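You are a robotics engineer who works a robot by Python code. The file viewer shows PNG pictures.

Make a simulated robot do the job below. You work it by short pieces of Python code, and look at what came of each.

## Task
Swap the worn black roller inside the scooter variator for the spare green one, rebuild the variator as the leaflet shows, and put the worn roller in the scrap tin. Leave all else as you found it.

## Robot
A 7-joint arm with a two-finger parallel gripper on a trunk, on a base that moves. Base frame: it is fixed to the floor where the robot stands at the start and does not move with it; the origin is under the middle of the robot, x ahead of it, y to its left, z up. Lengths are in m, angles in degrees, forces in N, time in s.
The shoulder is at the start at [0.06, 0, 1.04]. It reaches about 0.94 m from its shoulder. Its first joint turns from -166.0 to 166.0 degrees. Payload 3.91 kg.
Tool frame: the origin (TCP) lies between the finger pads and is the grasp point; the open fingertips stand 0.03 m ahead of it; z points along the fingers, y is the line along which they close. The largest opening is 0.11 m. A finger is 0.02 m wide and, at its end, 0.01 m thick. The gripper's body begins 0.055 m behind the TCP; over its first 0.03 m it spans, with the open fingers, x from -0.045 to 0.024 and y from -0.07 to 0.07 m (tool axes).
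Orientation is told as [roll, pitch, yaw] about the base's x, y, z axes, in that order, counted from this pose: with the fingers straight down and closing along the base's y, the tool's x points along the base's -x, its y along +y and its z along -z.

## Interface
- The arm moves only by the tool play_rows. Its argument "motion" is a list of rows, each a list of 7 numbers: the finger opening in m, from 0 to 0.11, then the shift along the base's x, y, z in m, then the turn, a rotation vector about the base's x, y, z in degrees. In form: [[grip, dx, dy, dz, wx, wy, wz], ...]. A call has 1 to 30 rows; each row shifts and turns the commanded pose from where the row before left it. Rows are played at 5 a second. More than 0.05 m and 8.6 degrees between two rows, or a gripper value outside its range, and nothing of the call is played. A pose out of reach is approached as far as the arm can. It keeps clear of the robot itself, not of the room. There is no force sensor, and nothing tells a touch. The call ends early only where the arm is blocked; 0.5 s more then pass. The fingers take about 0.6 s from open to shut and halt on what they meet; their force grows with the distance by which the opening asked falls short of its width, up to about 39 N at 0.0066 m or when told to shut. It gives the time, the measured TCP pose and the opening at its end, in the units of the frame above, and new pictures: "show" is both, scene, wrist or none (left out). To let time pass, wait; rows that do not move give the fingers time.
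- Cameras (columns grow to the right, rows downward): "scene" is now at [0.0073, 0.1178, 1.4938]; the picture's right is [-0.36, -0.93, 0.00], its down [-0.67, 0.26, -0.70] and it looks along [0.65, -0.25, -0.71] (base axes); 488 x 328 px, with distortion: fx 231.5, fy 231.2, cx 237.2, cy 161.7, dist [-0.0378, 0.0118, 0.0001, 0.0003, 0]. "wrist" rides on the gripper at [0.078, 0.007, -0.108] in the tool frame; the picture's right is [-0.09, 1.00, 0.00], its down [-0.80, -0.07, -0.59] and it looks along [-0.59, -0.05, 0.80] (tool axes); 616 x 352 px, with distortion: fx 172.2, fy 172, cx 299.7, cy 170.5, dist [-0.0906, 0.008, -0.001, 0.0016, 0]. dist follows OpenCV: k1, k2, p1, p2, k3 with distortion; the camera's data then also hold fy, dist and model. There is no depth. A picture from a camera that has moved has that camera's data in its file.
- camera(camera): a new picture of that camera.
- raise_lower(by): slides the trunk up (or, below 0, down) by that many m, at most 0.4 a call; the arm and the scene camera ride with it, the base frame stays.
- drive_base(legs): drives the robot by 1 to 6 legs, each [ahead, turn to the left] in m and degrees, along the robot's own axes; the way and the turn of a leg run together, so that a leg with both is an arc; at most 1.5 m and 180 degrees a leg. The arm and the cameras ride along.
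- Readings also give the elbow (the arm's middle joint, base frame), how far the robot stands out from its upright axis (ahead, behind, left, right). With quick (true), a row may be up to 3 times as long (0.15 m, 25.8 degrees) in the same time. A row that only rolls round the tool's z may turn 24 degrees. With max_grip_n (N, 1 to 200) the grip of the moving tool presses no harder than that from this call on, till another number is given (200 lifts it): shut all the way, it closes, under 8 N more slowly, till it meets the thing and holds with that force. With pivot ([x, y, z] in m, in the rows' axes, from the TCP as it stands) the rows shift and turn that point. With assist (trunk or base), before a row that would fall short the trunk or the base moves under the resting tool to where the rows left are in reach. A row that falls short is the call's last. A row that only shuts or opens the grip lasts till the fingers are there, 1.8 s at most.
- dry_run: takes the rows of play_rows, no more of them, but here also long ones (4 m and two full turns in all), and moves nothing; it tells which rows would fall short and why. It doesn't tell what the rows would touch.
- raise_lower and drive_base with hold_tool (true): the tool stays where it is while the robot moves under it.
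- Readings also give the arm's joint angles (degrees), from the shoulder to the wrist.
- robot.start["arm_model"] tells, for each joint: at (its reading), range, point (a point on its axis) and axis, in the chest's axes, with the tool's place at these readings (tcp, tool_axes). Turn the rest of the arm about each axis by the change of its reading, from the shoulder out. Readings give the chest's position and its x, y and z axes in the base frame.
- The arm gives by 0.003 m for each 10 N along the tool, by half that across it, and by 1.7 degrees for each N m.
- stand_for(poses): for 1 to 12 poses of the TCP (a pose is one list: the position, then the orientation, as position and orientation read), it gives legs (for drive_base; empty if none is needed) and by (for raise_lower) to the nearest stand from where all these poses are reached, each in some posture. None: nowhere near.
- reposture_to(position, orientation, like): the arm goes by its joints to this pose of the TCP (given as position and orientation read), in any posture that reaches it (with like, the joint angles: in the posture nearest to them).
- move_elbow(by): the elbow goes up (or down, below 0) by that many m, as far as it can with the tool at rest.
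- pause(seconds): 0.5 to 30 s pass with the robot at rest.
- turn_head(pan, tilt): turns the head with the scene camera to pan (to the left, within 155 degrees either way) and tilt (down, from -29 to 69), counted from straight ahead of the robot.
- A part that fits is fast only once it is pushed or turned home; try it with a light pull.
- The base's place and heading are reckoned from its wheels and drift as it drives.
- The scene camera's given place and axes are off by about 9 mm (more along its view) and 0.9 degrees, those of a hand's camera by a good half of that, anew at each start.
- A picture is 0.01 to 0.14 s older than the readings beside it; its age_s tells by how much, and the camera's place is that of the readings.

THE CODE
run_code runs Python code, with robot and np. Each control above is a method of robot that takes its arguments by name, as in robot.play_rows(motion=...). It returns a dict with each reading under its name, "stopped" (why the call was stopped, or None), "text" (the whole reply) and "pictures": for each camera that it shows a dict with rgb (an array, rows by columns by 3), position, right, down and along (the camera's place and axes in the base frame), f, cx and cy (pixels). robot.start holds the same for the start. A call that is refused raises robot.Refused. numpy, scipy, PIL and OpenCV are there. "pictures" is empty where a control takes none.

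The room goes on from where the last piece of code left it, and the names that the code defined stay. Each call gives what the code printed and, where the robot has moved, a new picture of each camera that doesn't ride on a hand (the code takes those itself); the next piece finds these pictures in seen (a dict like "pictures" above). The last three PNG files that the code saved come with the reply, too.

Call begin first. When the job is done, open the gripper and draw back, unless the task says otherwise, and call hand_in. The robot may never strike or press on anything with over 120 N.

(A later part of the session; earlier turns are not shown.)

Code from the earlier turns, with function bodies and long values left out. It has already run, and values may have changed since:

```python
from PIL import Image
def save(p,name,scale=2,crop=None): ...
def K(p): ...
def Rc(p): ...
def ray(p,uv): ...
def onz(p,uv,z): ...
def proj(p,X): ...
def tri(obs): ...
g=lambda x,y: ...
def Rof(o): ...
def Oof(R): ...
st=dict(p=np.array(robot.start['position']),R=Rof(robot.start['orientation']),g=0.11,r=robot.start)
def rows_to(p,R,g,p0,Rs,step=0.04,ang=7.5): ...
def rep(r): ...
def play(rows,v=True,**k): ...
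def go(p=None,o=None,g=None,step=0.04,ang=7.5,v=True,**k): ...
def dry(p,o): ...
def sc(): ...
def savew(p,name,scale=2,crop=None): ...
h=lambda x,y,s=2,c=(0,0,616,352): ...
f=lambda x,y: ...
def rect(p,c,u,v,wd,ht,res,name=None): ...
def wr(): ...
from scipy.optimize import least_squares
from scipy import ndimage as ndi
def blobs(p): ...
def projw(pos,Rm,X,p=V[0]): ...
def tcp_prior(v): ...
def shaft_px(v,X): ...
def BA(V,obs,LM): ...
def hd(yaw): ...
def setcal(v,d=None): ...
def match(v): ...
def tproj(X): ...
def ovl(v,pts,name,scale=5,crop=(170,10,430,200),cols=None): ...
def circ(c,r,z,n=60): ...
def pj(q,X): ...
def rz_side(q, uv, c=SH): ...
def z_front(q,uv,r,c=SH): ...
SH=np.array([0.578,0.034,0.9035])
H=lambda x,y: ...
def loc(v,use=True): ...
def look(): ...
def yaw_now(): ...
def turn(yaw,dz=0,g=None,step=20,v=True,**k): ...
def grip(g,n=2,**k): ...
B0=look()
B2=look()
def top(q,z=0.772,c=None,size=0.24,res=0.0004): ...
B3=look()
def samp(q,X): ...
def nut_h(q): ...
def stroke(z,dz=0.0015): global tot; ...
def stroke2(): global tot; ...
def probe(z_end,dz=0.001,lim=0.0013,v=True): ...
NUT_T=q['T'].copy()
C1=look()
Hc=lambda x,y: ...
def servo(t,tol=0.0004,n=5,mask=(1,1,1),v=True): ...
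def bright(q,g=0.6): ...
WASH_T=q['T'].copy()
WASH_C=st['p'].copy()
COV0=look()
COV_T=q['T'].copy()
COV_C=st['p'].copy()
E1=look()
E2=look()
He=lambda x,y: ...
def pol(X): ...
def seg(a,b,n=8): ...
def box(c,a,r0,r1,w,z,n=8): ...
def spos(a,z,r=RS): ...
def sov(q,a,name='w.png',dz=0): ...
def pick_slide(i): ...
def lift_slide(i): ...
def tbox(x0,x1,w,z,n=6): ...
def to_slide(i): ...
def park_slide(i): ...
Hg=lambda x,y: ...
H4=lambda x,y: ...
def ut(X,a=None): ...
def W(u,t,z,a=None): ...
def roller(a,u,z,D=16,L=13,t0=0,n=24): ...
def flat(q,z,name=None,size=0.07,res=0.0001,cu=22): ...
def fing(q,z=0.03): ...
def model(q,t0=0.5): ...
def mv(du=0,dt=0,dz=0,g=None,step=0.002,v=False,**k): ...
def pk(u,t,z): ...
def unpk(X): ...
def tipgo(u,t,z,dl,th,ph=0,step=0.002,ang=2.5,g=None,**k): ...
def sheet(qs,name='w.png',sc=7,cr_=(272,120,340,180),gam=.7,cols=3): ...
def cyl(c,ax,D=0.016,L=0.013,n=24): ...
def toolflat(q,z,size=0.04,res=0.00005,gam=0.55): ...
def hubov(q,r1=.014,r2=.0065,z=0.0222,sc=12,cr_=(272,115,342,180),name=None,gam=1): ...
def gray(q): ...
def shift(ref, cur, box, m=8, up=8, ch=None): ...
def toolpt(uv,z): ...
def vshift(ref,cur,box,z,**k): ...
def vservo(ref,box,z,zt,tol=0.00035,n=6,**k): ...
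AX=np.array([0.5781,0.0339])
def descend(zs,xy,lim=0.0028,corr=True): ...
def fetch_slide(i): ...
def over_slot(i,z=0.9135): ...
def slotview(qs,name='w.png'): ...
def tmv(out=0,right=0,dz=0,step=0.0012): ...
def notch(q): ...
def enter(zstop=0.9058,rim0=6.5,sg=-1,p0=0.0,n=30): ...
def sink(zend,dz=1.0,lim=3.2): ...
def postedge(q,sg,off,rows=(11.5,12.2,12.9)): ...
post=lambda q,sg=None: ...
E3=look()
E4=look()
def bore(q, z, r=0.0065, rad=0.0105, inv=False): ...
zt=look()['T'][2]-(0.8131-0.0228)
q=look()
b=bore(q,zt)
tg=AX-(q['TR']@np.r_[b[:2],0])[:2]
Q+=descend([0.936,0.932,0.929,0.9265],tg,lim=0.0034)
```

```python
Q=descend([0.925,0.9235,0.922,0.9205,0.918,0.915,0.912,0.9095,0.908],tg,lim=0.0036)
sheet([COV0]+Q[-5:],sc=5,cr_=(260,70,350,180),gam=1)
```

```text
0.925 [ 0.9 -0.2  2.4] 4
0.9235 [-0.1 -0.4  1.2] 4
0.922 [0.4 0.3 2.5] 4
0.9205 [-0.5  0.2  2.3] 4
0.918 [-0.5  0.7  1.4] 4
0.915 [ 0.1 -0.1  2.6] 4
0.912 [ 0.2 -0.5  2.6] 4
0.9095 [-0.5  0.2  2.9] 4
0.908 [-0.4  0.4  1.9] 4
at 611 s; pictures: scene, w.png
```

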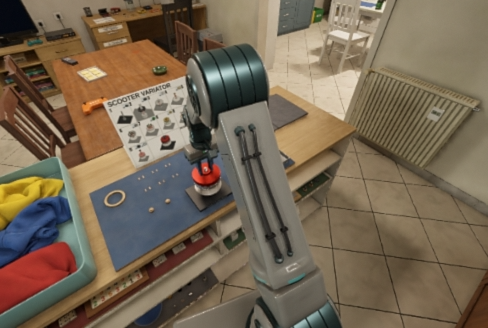

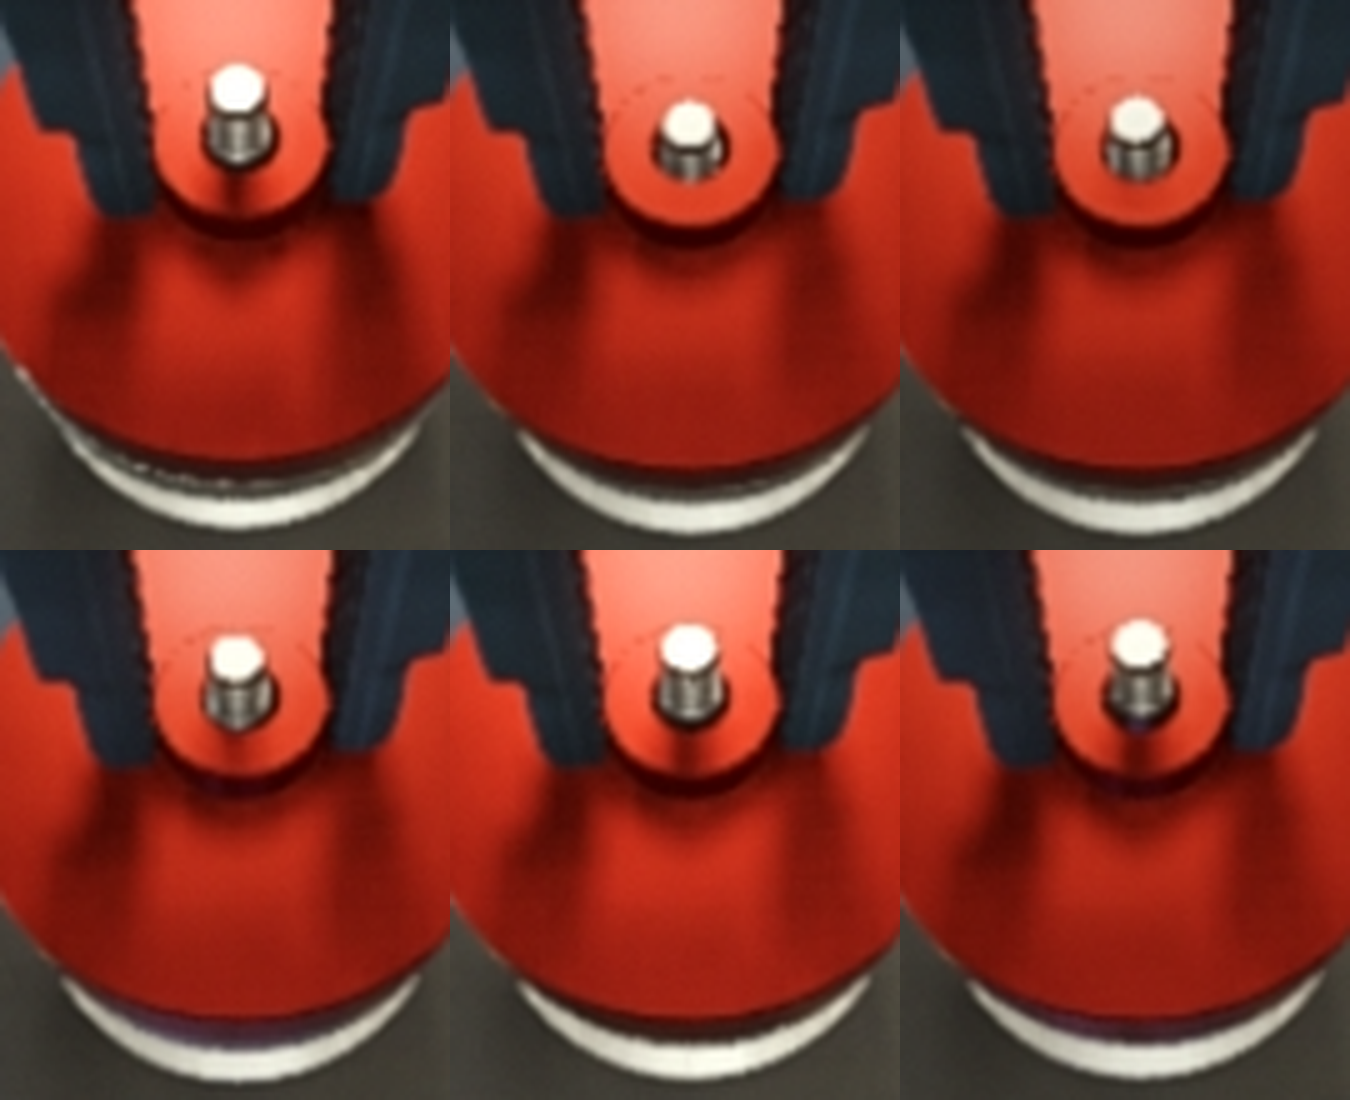

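```python
go(st['p']-[0,0,0.0015],v=False); print(look()['T'],st['p'])
go(st['p']+[0,0,0.0022],v=False); grip(0.045,2,v=False); go(st['p']+[0,0,0.04],step=0.008,v=False)
go(np.array([SH[0],SH[1],0.97]),g=0.07,v=False)
go(np.array([SH[0],SH[1],0.93])-0.02*hd(15),[0,-50,15],step=0.02,v=False); C3=look()
go(np.array([SH[0],SH[1],0.96]),[0,0,15],step=0.02,v=False); print(st['r']['joint angles'])
def covov(q): return ovl(q,[pj(q,circ(SH,.0147,.8876)),pj(q,circ(SH,.0493,.8772,120)),pj(q,circ(SH,.0493,.858,120))],None,5.5,(235,30,365,150))
Image.fromarray(np.hstack([covov(C1),covov(C3)])).save('w.png')
```

```text
[0.5785 0.0343 0.9098] [0.5785 0.0353 0.9065]
[-12.2, 29.9, -11.7, 98.1, 7.2, 52.8, -17.1]
at 619 s; pictures: scene, w.png
```

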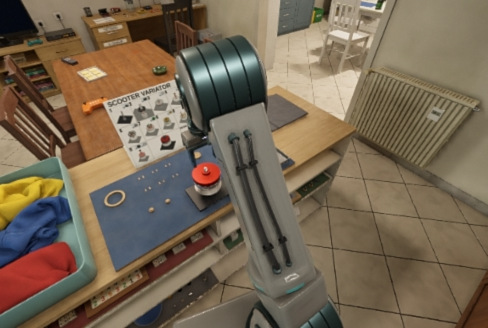

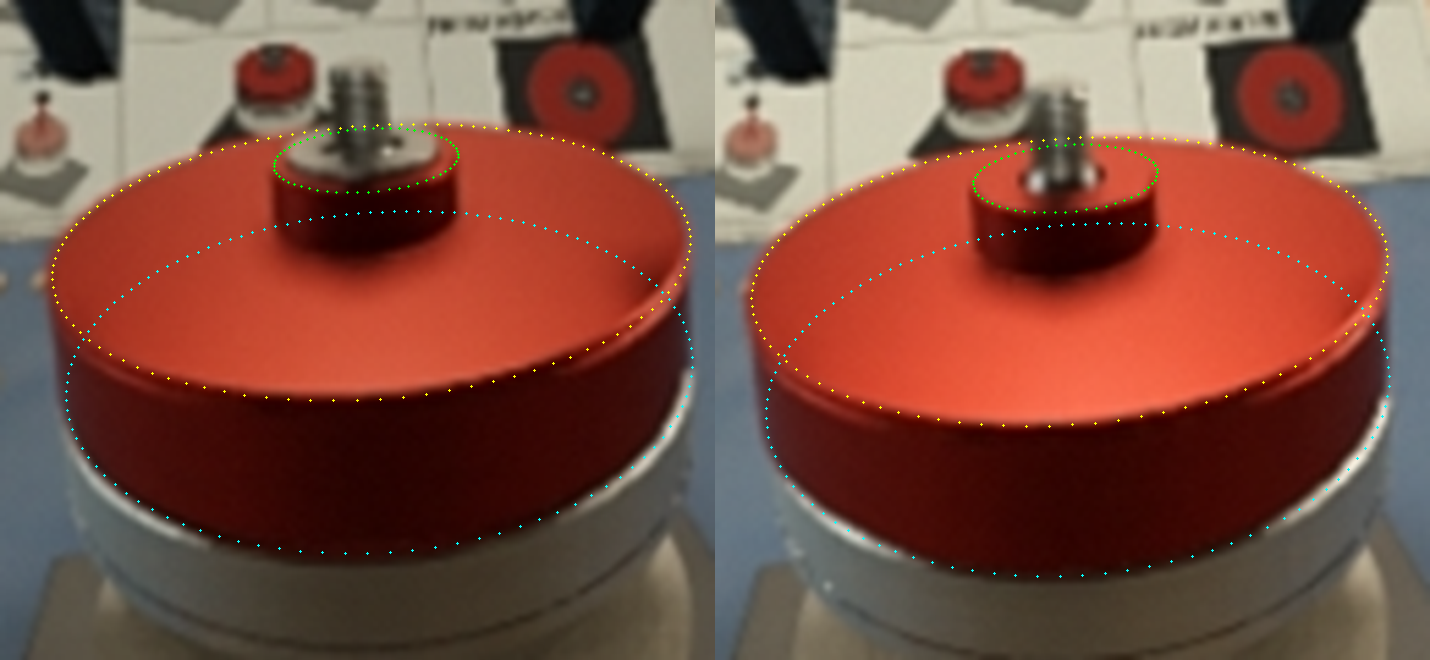

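```python
st['yaw']=15
go([WASH_T[0],WASH_T[1],0.96],g=0.036,v=False); turn(105,v=False); go([WASH_C[0],WASH_C[1],0.83],step=0.03,v=False); go([WASH_C[0],WASH_C[1],0.7985],step=0.005,v=False)
q=look(); print(q['T'],st['p'])
zt=q['T'][2]-0.7715
hubov(q,.012,.0065,zt,name='w.png',gam=.6,sc=14);
```

```text
[ 0.592  -0.1027  0.8011] [ 0.592  -0.1019  0.7985]
at 625 s; pictures: scene, w.png
```

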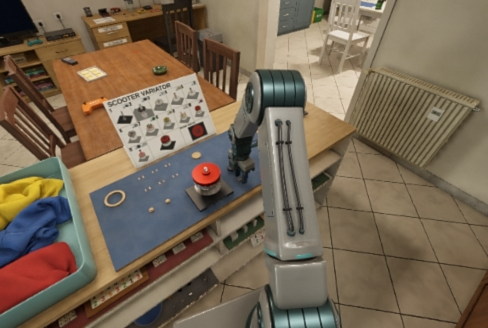

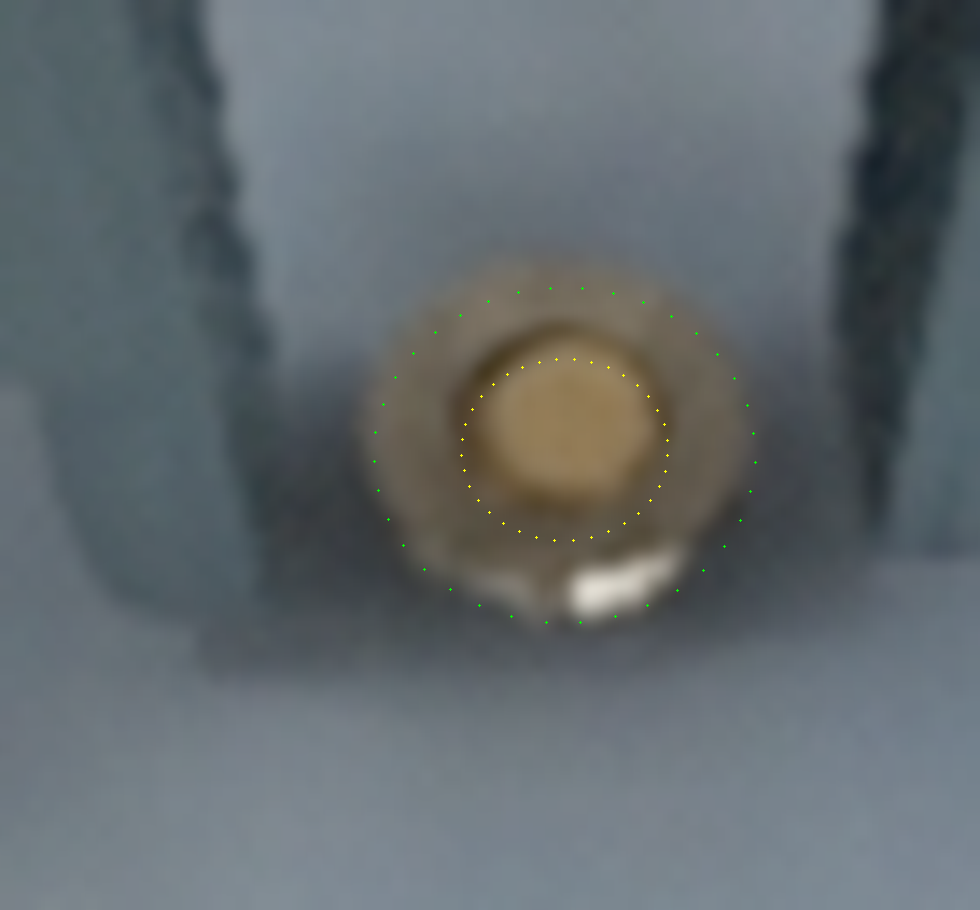

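```python
tmv(-1.6,-0.4,-1.3); qa=look(); print(qa['T'],st['p'])
grip(0.018,3,max_grip_n=7); qb=look(); ztw=qb['T'][2]-0.7715; print(qb['T'],ztw)
go(st['p']+[0,0,0.012],step=0.002); qc=look()
Image.fromarray(np.hstack([hubov(x,.012,.0065,ztw,gam=.6,sc=9,cr_=(278,120,328,170)) for x in (qa,qb,qc)])).save('w.png')
```

```text
[ 0.5909 -0.1014  0.8002] [ 0.5912 -0.1004  0.7972]
t 627.4 pos [0.5908, -0.1022, 0.7999] ori [0.1, 0.0, 104.8] open 0.0224 stopped None
[ 0.591  -0.1014  0.8   ] 0.028464801436433262
t 629.0 pos [0.5903, -0.1005, 0.8118] ori [0.1, 0.0, 104.8] open 0.0224 stopped None
at 629 s; pictures: scene, w.png
```

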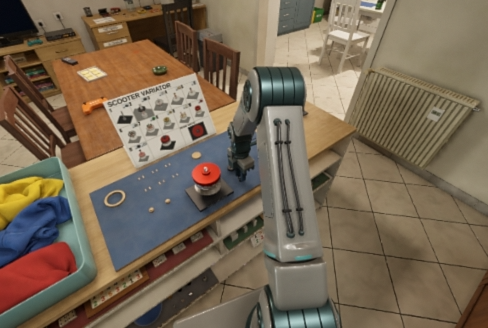

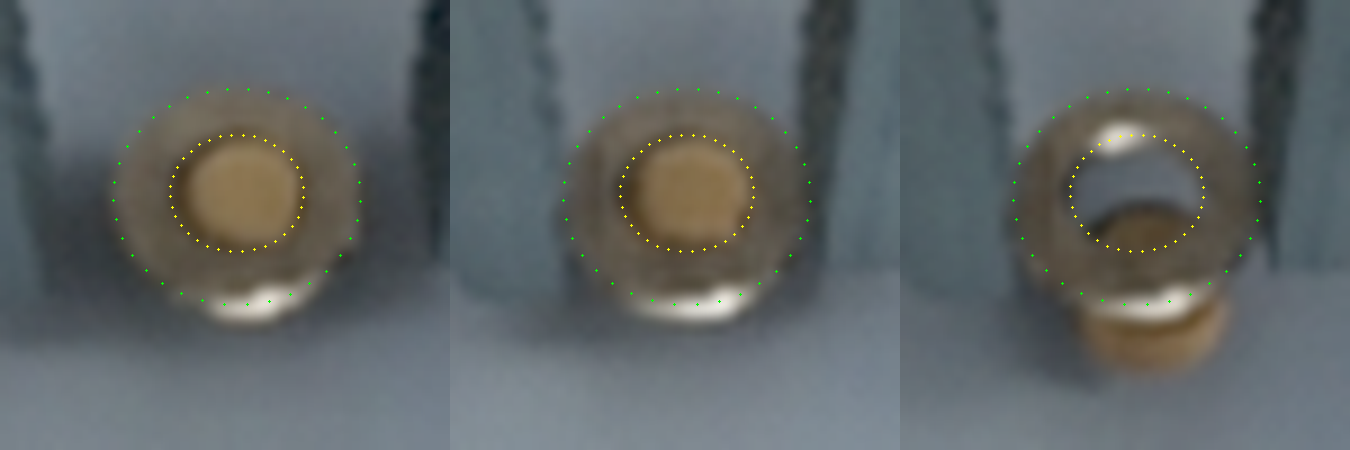

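```python
go([st['p'][0],st['p'][1],0.95],step=0.015,v=False); turn(15,step=10,v=False); go([*AX,0.95],step=0.015,v=False)
go([*AX,0.939],step=0.004,v=False); Q=[servo([*AX,0.937],n=4)]
Q+=descend([0.932,0.928,0.924,0.9215,0.9195],AX,lim=0.0036)
sheet(Q,sc=9,cr_=(278,120,328,175),gam=1)
```

```text
servo 3 [0.5773 0.0329 0.9374] err [ 0.8324  1.0381 -0.4431] cmd [0.5771 0.035  0.9345]
0.932 [-1.  -0.6  1.4] 5
0.928 [-0.7  0.2  3.3] 5
0.924 [-0.7 -0.4  2. ] 5
0.9215 [0.  0.1 1.8] 5
0.9195 [-0.1 -0.3  3.2] 4
at 645 s; pictures: scene, w.png
```

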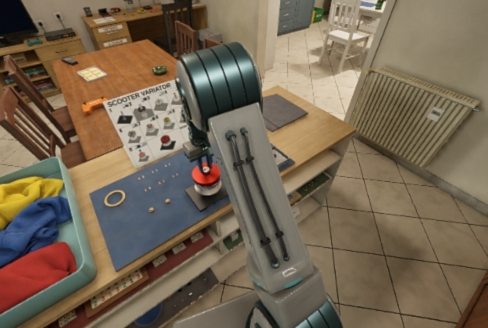

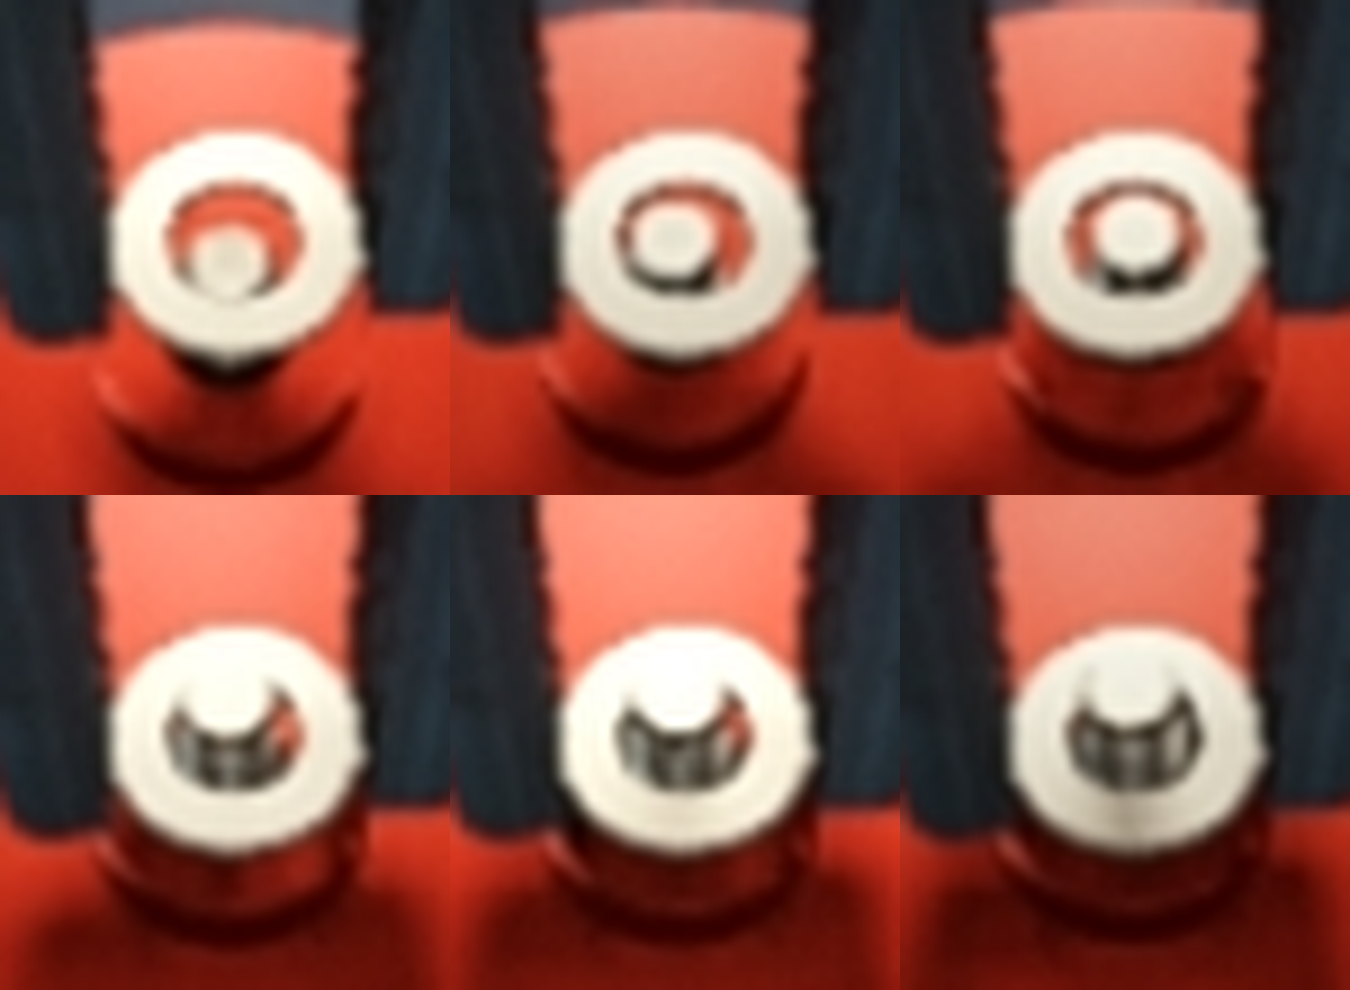

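```python
Q=descend([0.9180,0.9168,0.9156,0.9146],AX,lim=0.0040)
if Q[-1]['T'][2]<0.9186:
    go(st['p']+[0,0,0.001],v=False); grip(0.036,2,v=False); Q.append(look()); go(st['p']+[0,0,0.026],step=0.006,v=False); Q.append(look())
sheet(Q,sc=9,cr_=(278,115,328,175),gam=1)
```

```text
0.918 [-0.  -0.1  2.8] 4
0.9168 [-0.1  0.4  3.3] 4
0.9156 [-0.   0.1  3.2] 4
0.9146 [-0.5 -0.3  3.4] 4
at 649 s; pictures: scene, w.png
```

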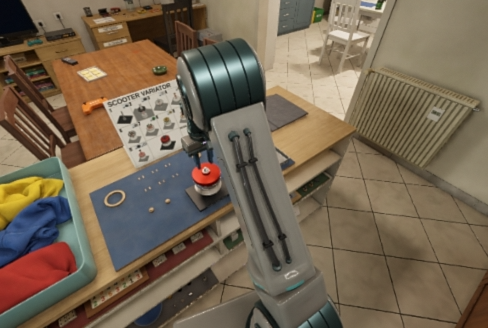

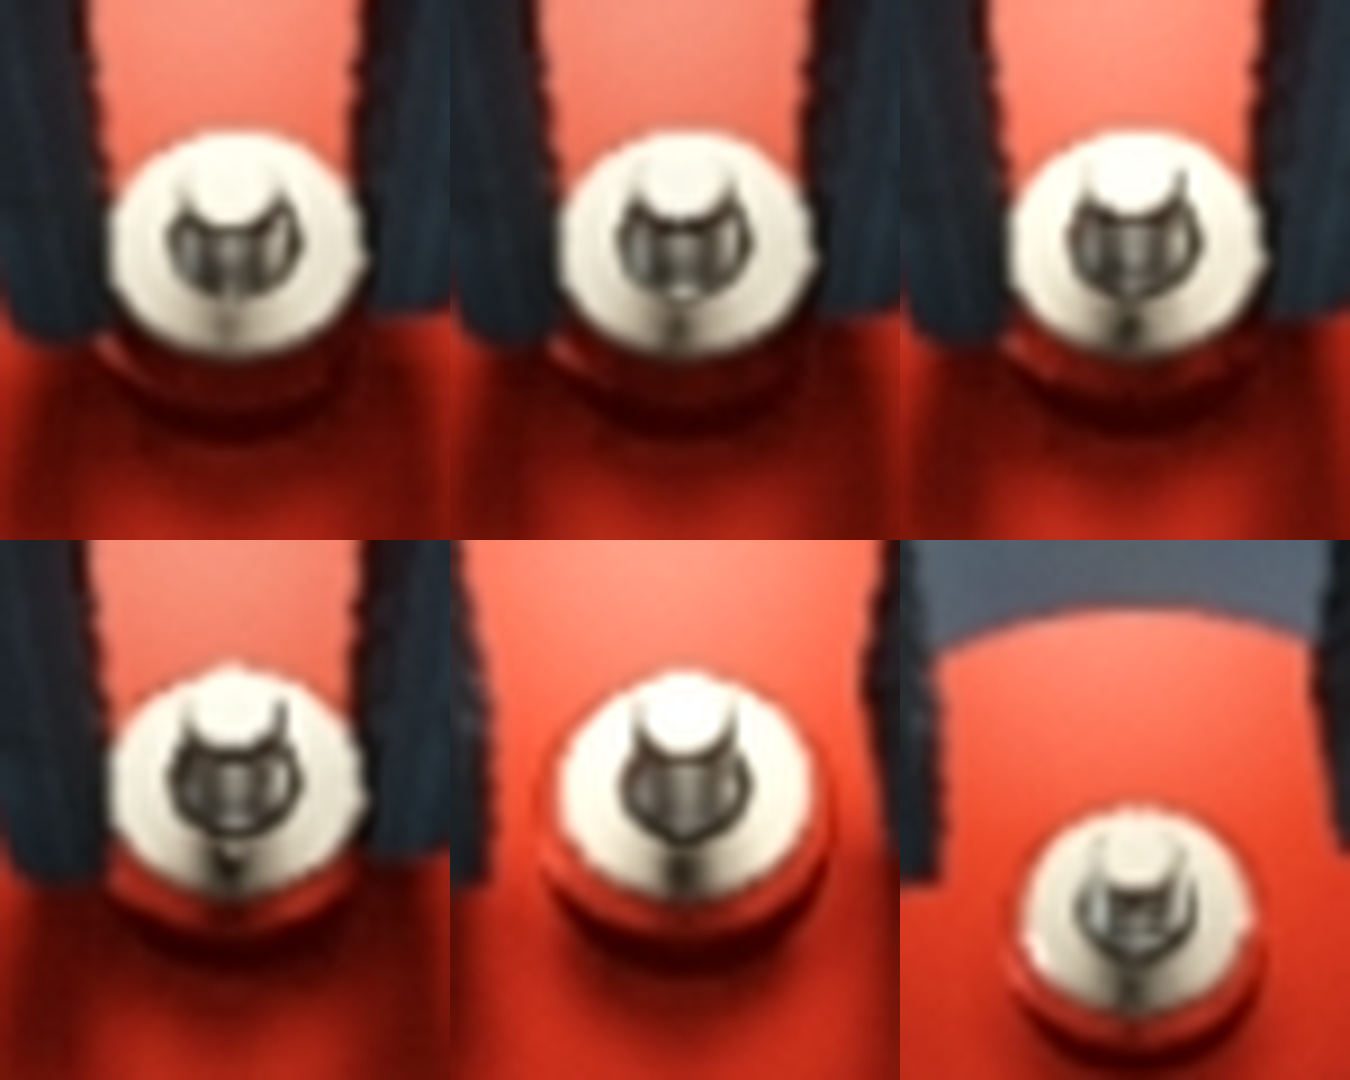

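```python
go([st['p'][0],st['p'][1],0.96],g=0.05,v=False); go([NUT_T[0],NUT_T[1],0.96],v=False); go([NUT_T[0],NUT_T[1],0.83],step=0.03,v=False); go([NUT_T[0],NUT_T[1],0.7935],step=0.006,v=False)
for k in range(7):
    q=look(); ztn=q['T'][2]-0.7759; b=bore(q,ztn,r=0.0055); print(q['T'],b*1e3)
    if abs(b[0])<0.0004 and abs(b[1])<0.0008: break
    go(st['p']+q['TR']@np.r_[b[:2],0]*0.5,v=False)
hubov(q,.0152,.0055,ztn,name='w.png',gam=.7);
```

```text
[ 0.6648 -0.0857  0.7962] [0.2773 1.1417 5.6167]
[ 0.6649 -0.0856  0.7964] [0.2692 1.1037 5.6265]
[ 0.6642 -0.0847  0.7963] [-0.4227  0.5518  5.567 ]
[ 0.6642 -0.0846  0.7964] [-0.3397  0.3718  5.6048]
at 656 s; pictures: scene, w.png
```

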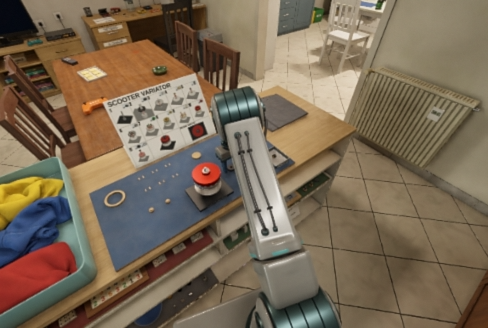

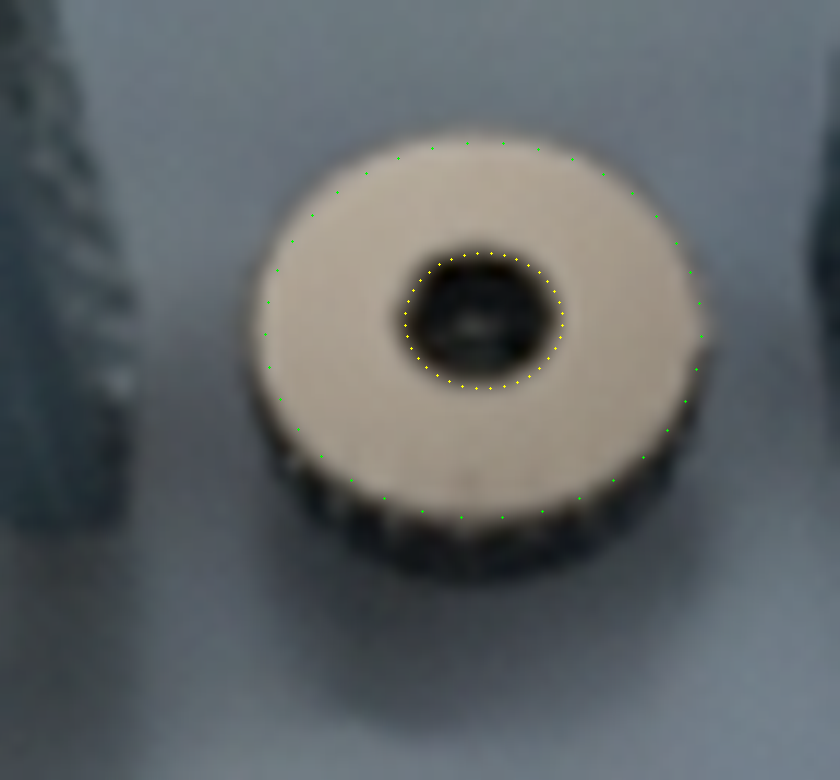

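```python
tmv(0,0,-1.0); grip(0.0,3,max_grip_n=7); grip(0.0,1,max_grip_n=25); q=look(); ztn=q['T'][2]-0.7759; NOFF=q['T'][2]-0.7614; print(q['T'],NOFF)
go(st['p']+[0,0,0.012],step=0.003,v=False); q=look(); bn=bore(q,ztn,r=0.0055); print(bn*1e3)
go([st['p'][0],st['p'][1],0.965],step=0.025,v=False); go([*AX,0.965],step=0.025,v=False); turn(160,step=15,v=False)
tg=AX-(st['R']@np.r_[bn[:2],0])[:2]; print(tg)
go([*tg,0.943],step=0.005,v=False); Q=[servo([*tg,0.940],n=4)]
Q+=descend([0.9365,0.935,0.9335],tg,lim=0.0036)
sheet(Q,sc=9,cr_=(278,120,328,180),gam=.7)
```

```text
t 658.4 pos [0.6645, -0.0851, 0.7965] ori [-0.1, -0.3, 15.0] open 0.0311 stopped None
t 658.9 pos [0.6645, -0.0851, 0.7965] ori [0.0, -0.2, 15.0] open 0.0309 stopped None
[ 0.6642 -0.0845  0.7955] 0.034139912885413626
[-0.0999  0.2337  5.6618]
[0.5783 0.0341]
servo 3 [0.5782 0.0341 0.9401] err [ 0.072  0.013 -0.091] cmd [0.5776 0.0352 0.937 ]
0.9365 [-0.1  0.   3.5] 12
0.935 [-0.1 -0.8  2.8] 12
0.9335 [ 0.  -0.2  2.7] 12
at 671 s; pictures: scene, w.png
```

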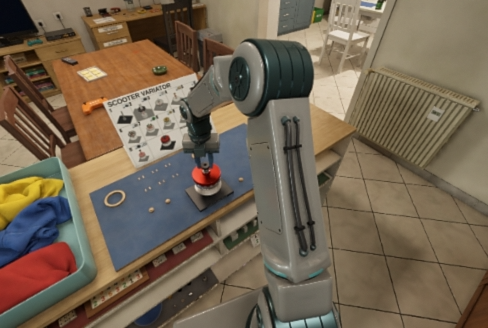

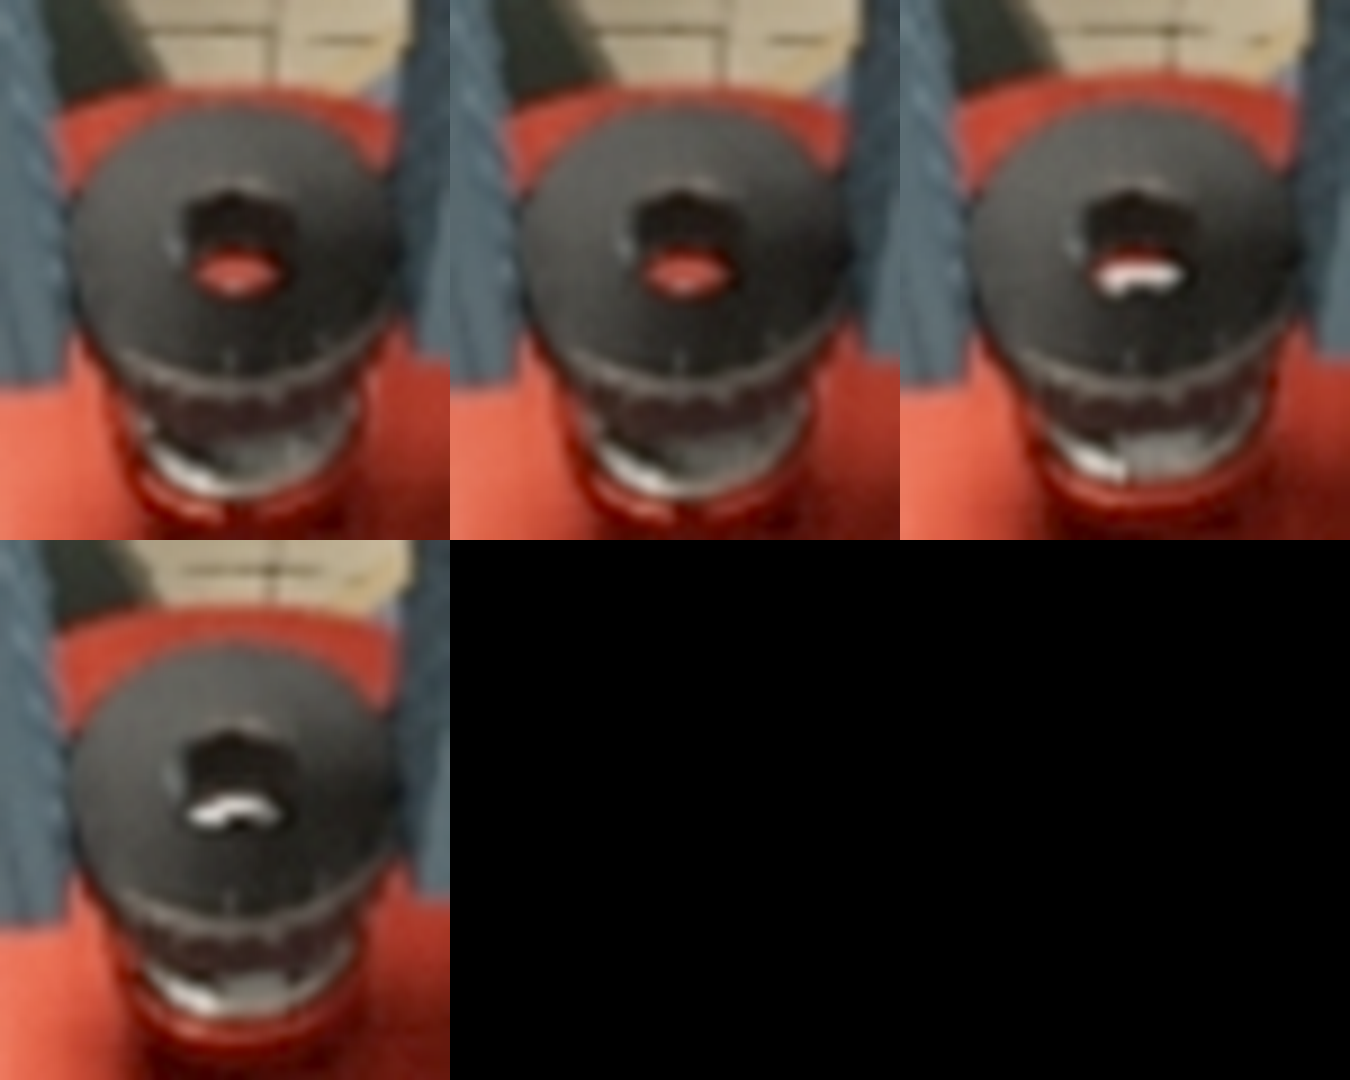

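```python
Q=descend([0.932,0.9305,0.929,0.9275,0.926,0.925,0.924],tg,lim=0.0044)
print([nut_h(x).round(4) for x in Q])
sheet(Q[-6:],sc=9,cr_=(278,120,328,180),gam=.7)
```

```text
0.932 [0.3 0.3 2.8] 12
0.9305 [0.2 0.2 3. ] 12
0.929 [0.  0.2 2.8] 12
0.9275 [0.  0.5 2.3] 12
0.926 [0.1 0.6 3.5] 12
0.925 [0.1 0.6 4.5] 12
LAG
[array([0.9152, 0.878 ]), array([0.9139, 0.8782]), array([0.9125, 0.8783]), array([0.9103, 0.8786]), array([0.9102, 0.8784]), array([0.9098, 0.8781])]
at 675 s; pictures: scene, w.png
```

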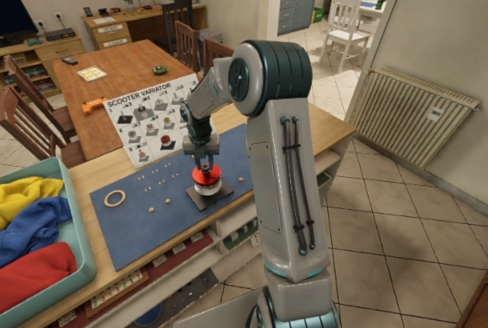

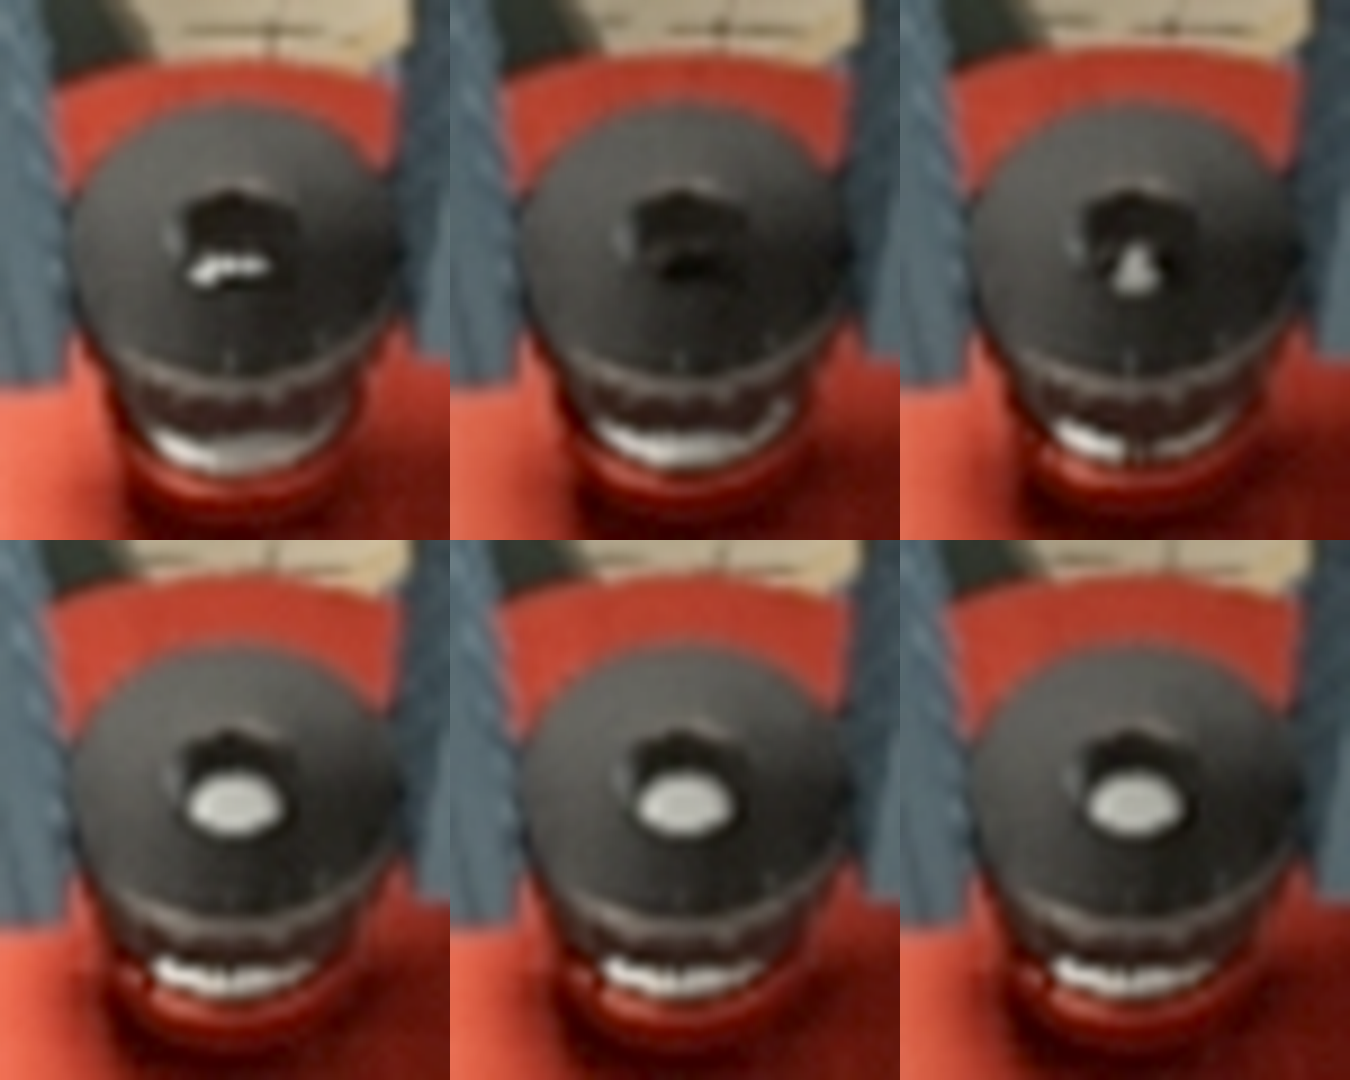

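```python
turn(-140,dz=-0.0008,step=15); a=look(); print(a['T'],st['p'],nut_h(a))
go(st['p']+[0,0,0.004],v=False); c=look(); print('pull',c['T'],st['p'],nut_h(c))
go(st['p']-[0,0,0.002],v=False); tight=300
sheet([Q[-1],a,c],sc=9,cr_=(278,120,328,180),gam=.7)
```

```text
t 679.7 pos [0.5771, 0.0335, 0.9278] ori [0.1, 0.0, -140.6] open 0.0307 stopped None
[0.5774 0.0347 0.9275] [0.5776 0.035  0.9242] [0.908  0.8782]
pull [0.5776 0.0346 0.9283] [0.5776 0.035  0.9282] [0.9088 0.8789]
at 681 s; pictures: scene, w.png
```

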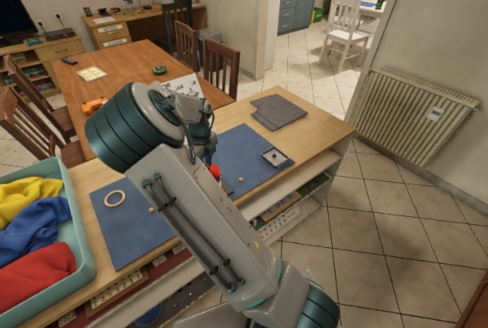

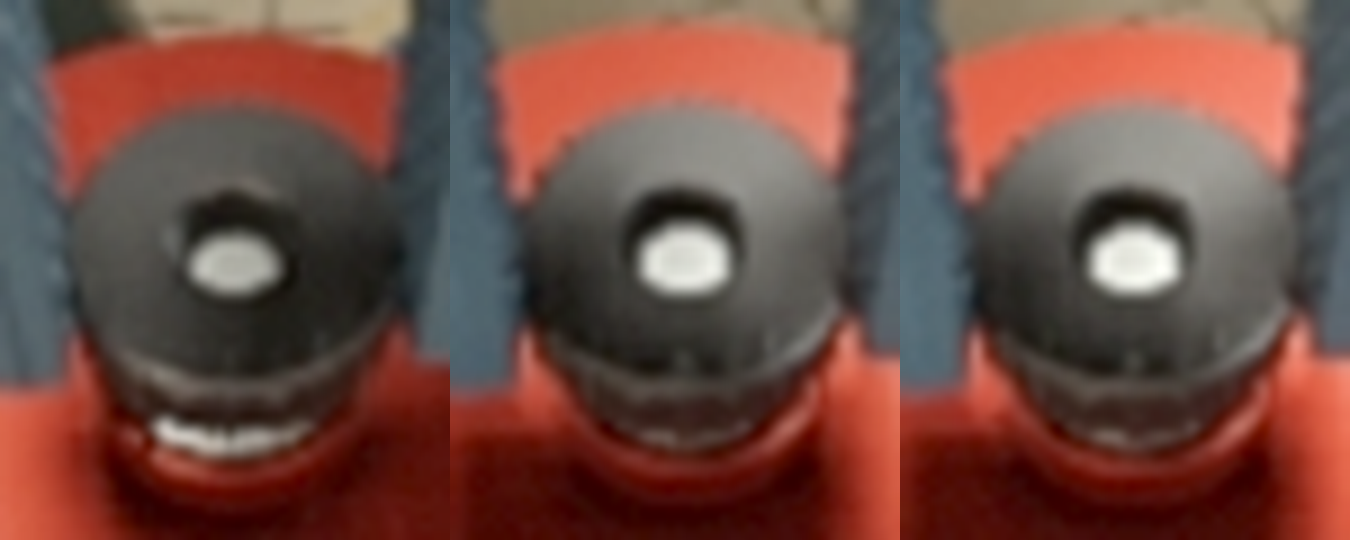

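```python
def regrip(h_top):
    grip(0.05,1,v=False); turn(160,step=24,v=False)
    go([st['p'][0],st['p'][1],h_top+0.0187-0.0022],v=False); q=servo([*AX,0],mask=(1,1,0),n=3,tol=0.0005,v=False); hh=nut_h(q); print('free',q['T'],hh)
    grip(0.0,2,v=False); return q
for k in range(2):
    regrip(0.9082-k*0.00125)
    turn(-140,dz=-0.00125,step=20,v=False); a=look(); tight+=300; print(tight,a['T'],st['p'],a['open'],nut_h(a),st['r']['orientation'],st['r']['joint angles'])
Image.fromarray(np.hstack([top(B0),top(a)])).save('w.png')
```

```text
free [0.5777 0.0338 0.9296] [0.909  0.8784]
600 [0.5771 0.0346 0.9271] [0.5776 0.035  0.9235] 0.0288 [0.9071 0.8781] [0.1, 0.2, -140.6] [-39.5, 43.0, -51.2, 100.2, 39.6, 56.5, 113.2]
free [0.5784 0.0339 0.9276] [0.9076 0.8782]
900 [0.5781 0.0349 0.9257] [0.5776 0.035  0.9222] 0.0307 [0.9051 0.8777] [0.2, 0.1, -140.2] [-38.9, 42.7, -50.1, 100.3, 39.0, 55.9, 113.5]
at 699 s; pictures: scene, w.png
```

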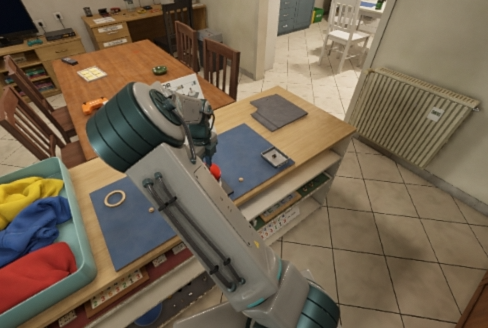

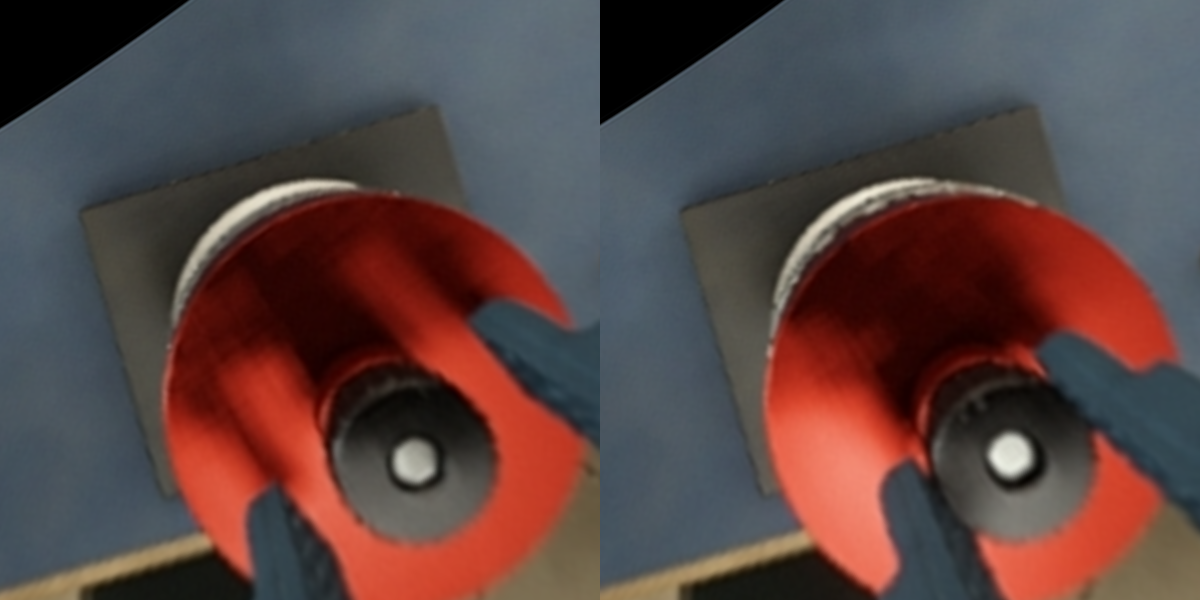

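```python
cw=lambda x,y:np.array([SH[0]-(y-300)*.0004,SH[1]-(x-300)*.0004,0.772])
cA,cB,cD=cw(83,212),cw(437,105),cw(165,495); cC_=cB+cD-cA; CR=[cA,cB,cC_,cD]
def stand_rot(q):
    A=[];bb=[];ctr=np.mean(CR,0); ss=np.arange(-.008,.008,.0002)
    for i in range(4):
        p0,p1=CR[i],CR[(i+1)%4]; e=(p1-p0)/np.linalg.norm(p1-p0); n=np.array([e[1],-e[0],0]); n*=np.sign(n@(p0-ctr))
        for t in np.linspace(.12,.88,12):
            P=p0+(p1-p0)*t; U=pj(q,[P])[0]
            if not(5<U[0]<610 and 5<U[1]<185): continue
            c=samp(q,P+np.outer(ss,n)); bl=(c[:,2]-c[:,0])/(c.sum(1)+1)
            if not(bl[-8:].mean()>0.06 and -0.08<bl[:8].mean()<0.015 and c[:8].mean()<130): continue
            k=ndi.gaussian_filter1d(bl,4,order=1).argmax(); r=P-ctr; A.append([np.cross(r,n)[2]]+[1.0*(j==i) for j in range(4)]); bb.append(ss[k])
    if len(bb)<6: return None
    s=least_squares(lambda x:np.r_[(np.array(A)@x-bb)/0.0004,x[1:]/0.01],np.zeros(5),loss='cauchy',x_scale=1e-3); return round(np.degrees(s.x[0]),1)
print([stand_rot(x) for x in (B0,B2,B3,a)])
def tighten(yaw_end,step=15):
    global tight
    Q=[]
    while st['yaw']>yaw_end:
        r=turn(st['yaw']-step,dz=-0.0015*step/360,step=8,v=False); q=look(); tight+=step; Q.append(q)
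        yl=(Oof(q['TR'])[2]-st['yaw']+180)%360-180; sr=stand_rot(q); hh=nut_h(q)
        print(tight,st['yaw'],'yawlag',round(yl,2),'open',q['open'],'stand',sr,'h',round((hh[0]-hh[1]+.8782)*1e3,1),'z',round(q['T'][2]*1e3,1))
        if r['stopped'] or yl>0.75 or (sr is not None and abs(sr)>2.0): print('STOP'); break
    return Q
regrip(0.9057); Q=tighten(-140)
sheet(Q[-6:],sc=9,cr_=(278,120,328,180),gam=.7)
```

```text
[np.float64(-0.4), np.float64(-0.1), np.float64(-0.1), np.float64(-0.3)]
free [0.5776 0.0341 0.9256] [0.9064 0.8783]
915 145 yawlag 0.03 open 0.0309 stand 0.0 h 906.9 z 926.1
930 130 yawlag -0.14 open 0.0309 stand -0.2 h 906.4 z 925.9
945 115 yawlag 0.03 open 0.0309 stand 0.1 h 906.6 z 925.5
960 100 yawlag 0.15 open 0.0309 stand 0.1 h 906.8 z 925.7
975 85 yawlag -0.29 open 0.0309 stand 0.1 h 907.2 z 925.5
990 70 yawlag -0.26 open 0.0309 stand -0.0 h 907.1 z 925.6
1005 55 yawlag -0.13 open 0.0309 stand -0.4 h 906.9 z 925.5
1020 40 yawlag -0.12 open 0.0309 stand -0.4 h 906.6 z 925.2
1035 25 yawlag -0.36 open 0.0309 stand -0.5 h 905.9 z 924.9
1050 10 yawlag -0.03 open 0.0308 stand -0.4 h 905.4 z 925.4
1065 -5 yawlag 0.05 open 0.0308 stand -0.3 h 906.0 z 925.5
1080 -20 yawlag -0.14 open 0.0308 stand -0.2 h 906.5 z 925.0
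1095 -35 yawlag -0.08 open 0.0308 stand 0.1 h 906.5 z 925.3
1110 -50 yawlag -0.03 open 0.0308 stand 0.1 h 905.9 z 925.3
1125 -65 yawlag -0.13 open 0.0308 stand 0.2 h 905.6 z 924.9
1140 -80 yawlag -0.25 open 0.0308 stand 0.0 h 905.7 z 924.3
1155 -95 yawlag 0.01 open 0.0308 stand 0.1 h 905.4 z 924.7
1170 -110 yawlag 0.03 open 0.0306 stand -0.1 h 905.5 z 925.0
1185 -125 yawlag -0.06 open 0.0306 stand -0.4 h 904.8 z 924.8
1200 -140 yawlag -0.21 open 0.0306 stand -0.3 h 904.7 z 924.6
at 721 s; pictures: scene, w.png
```

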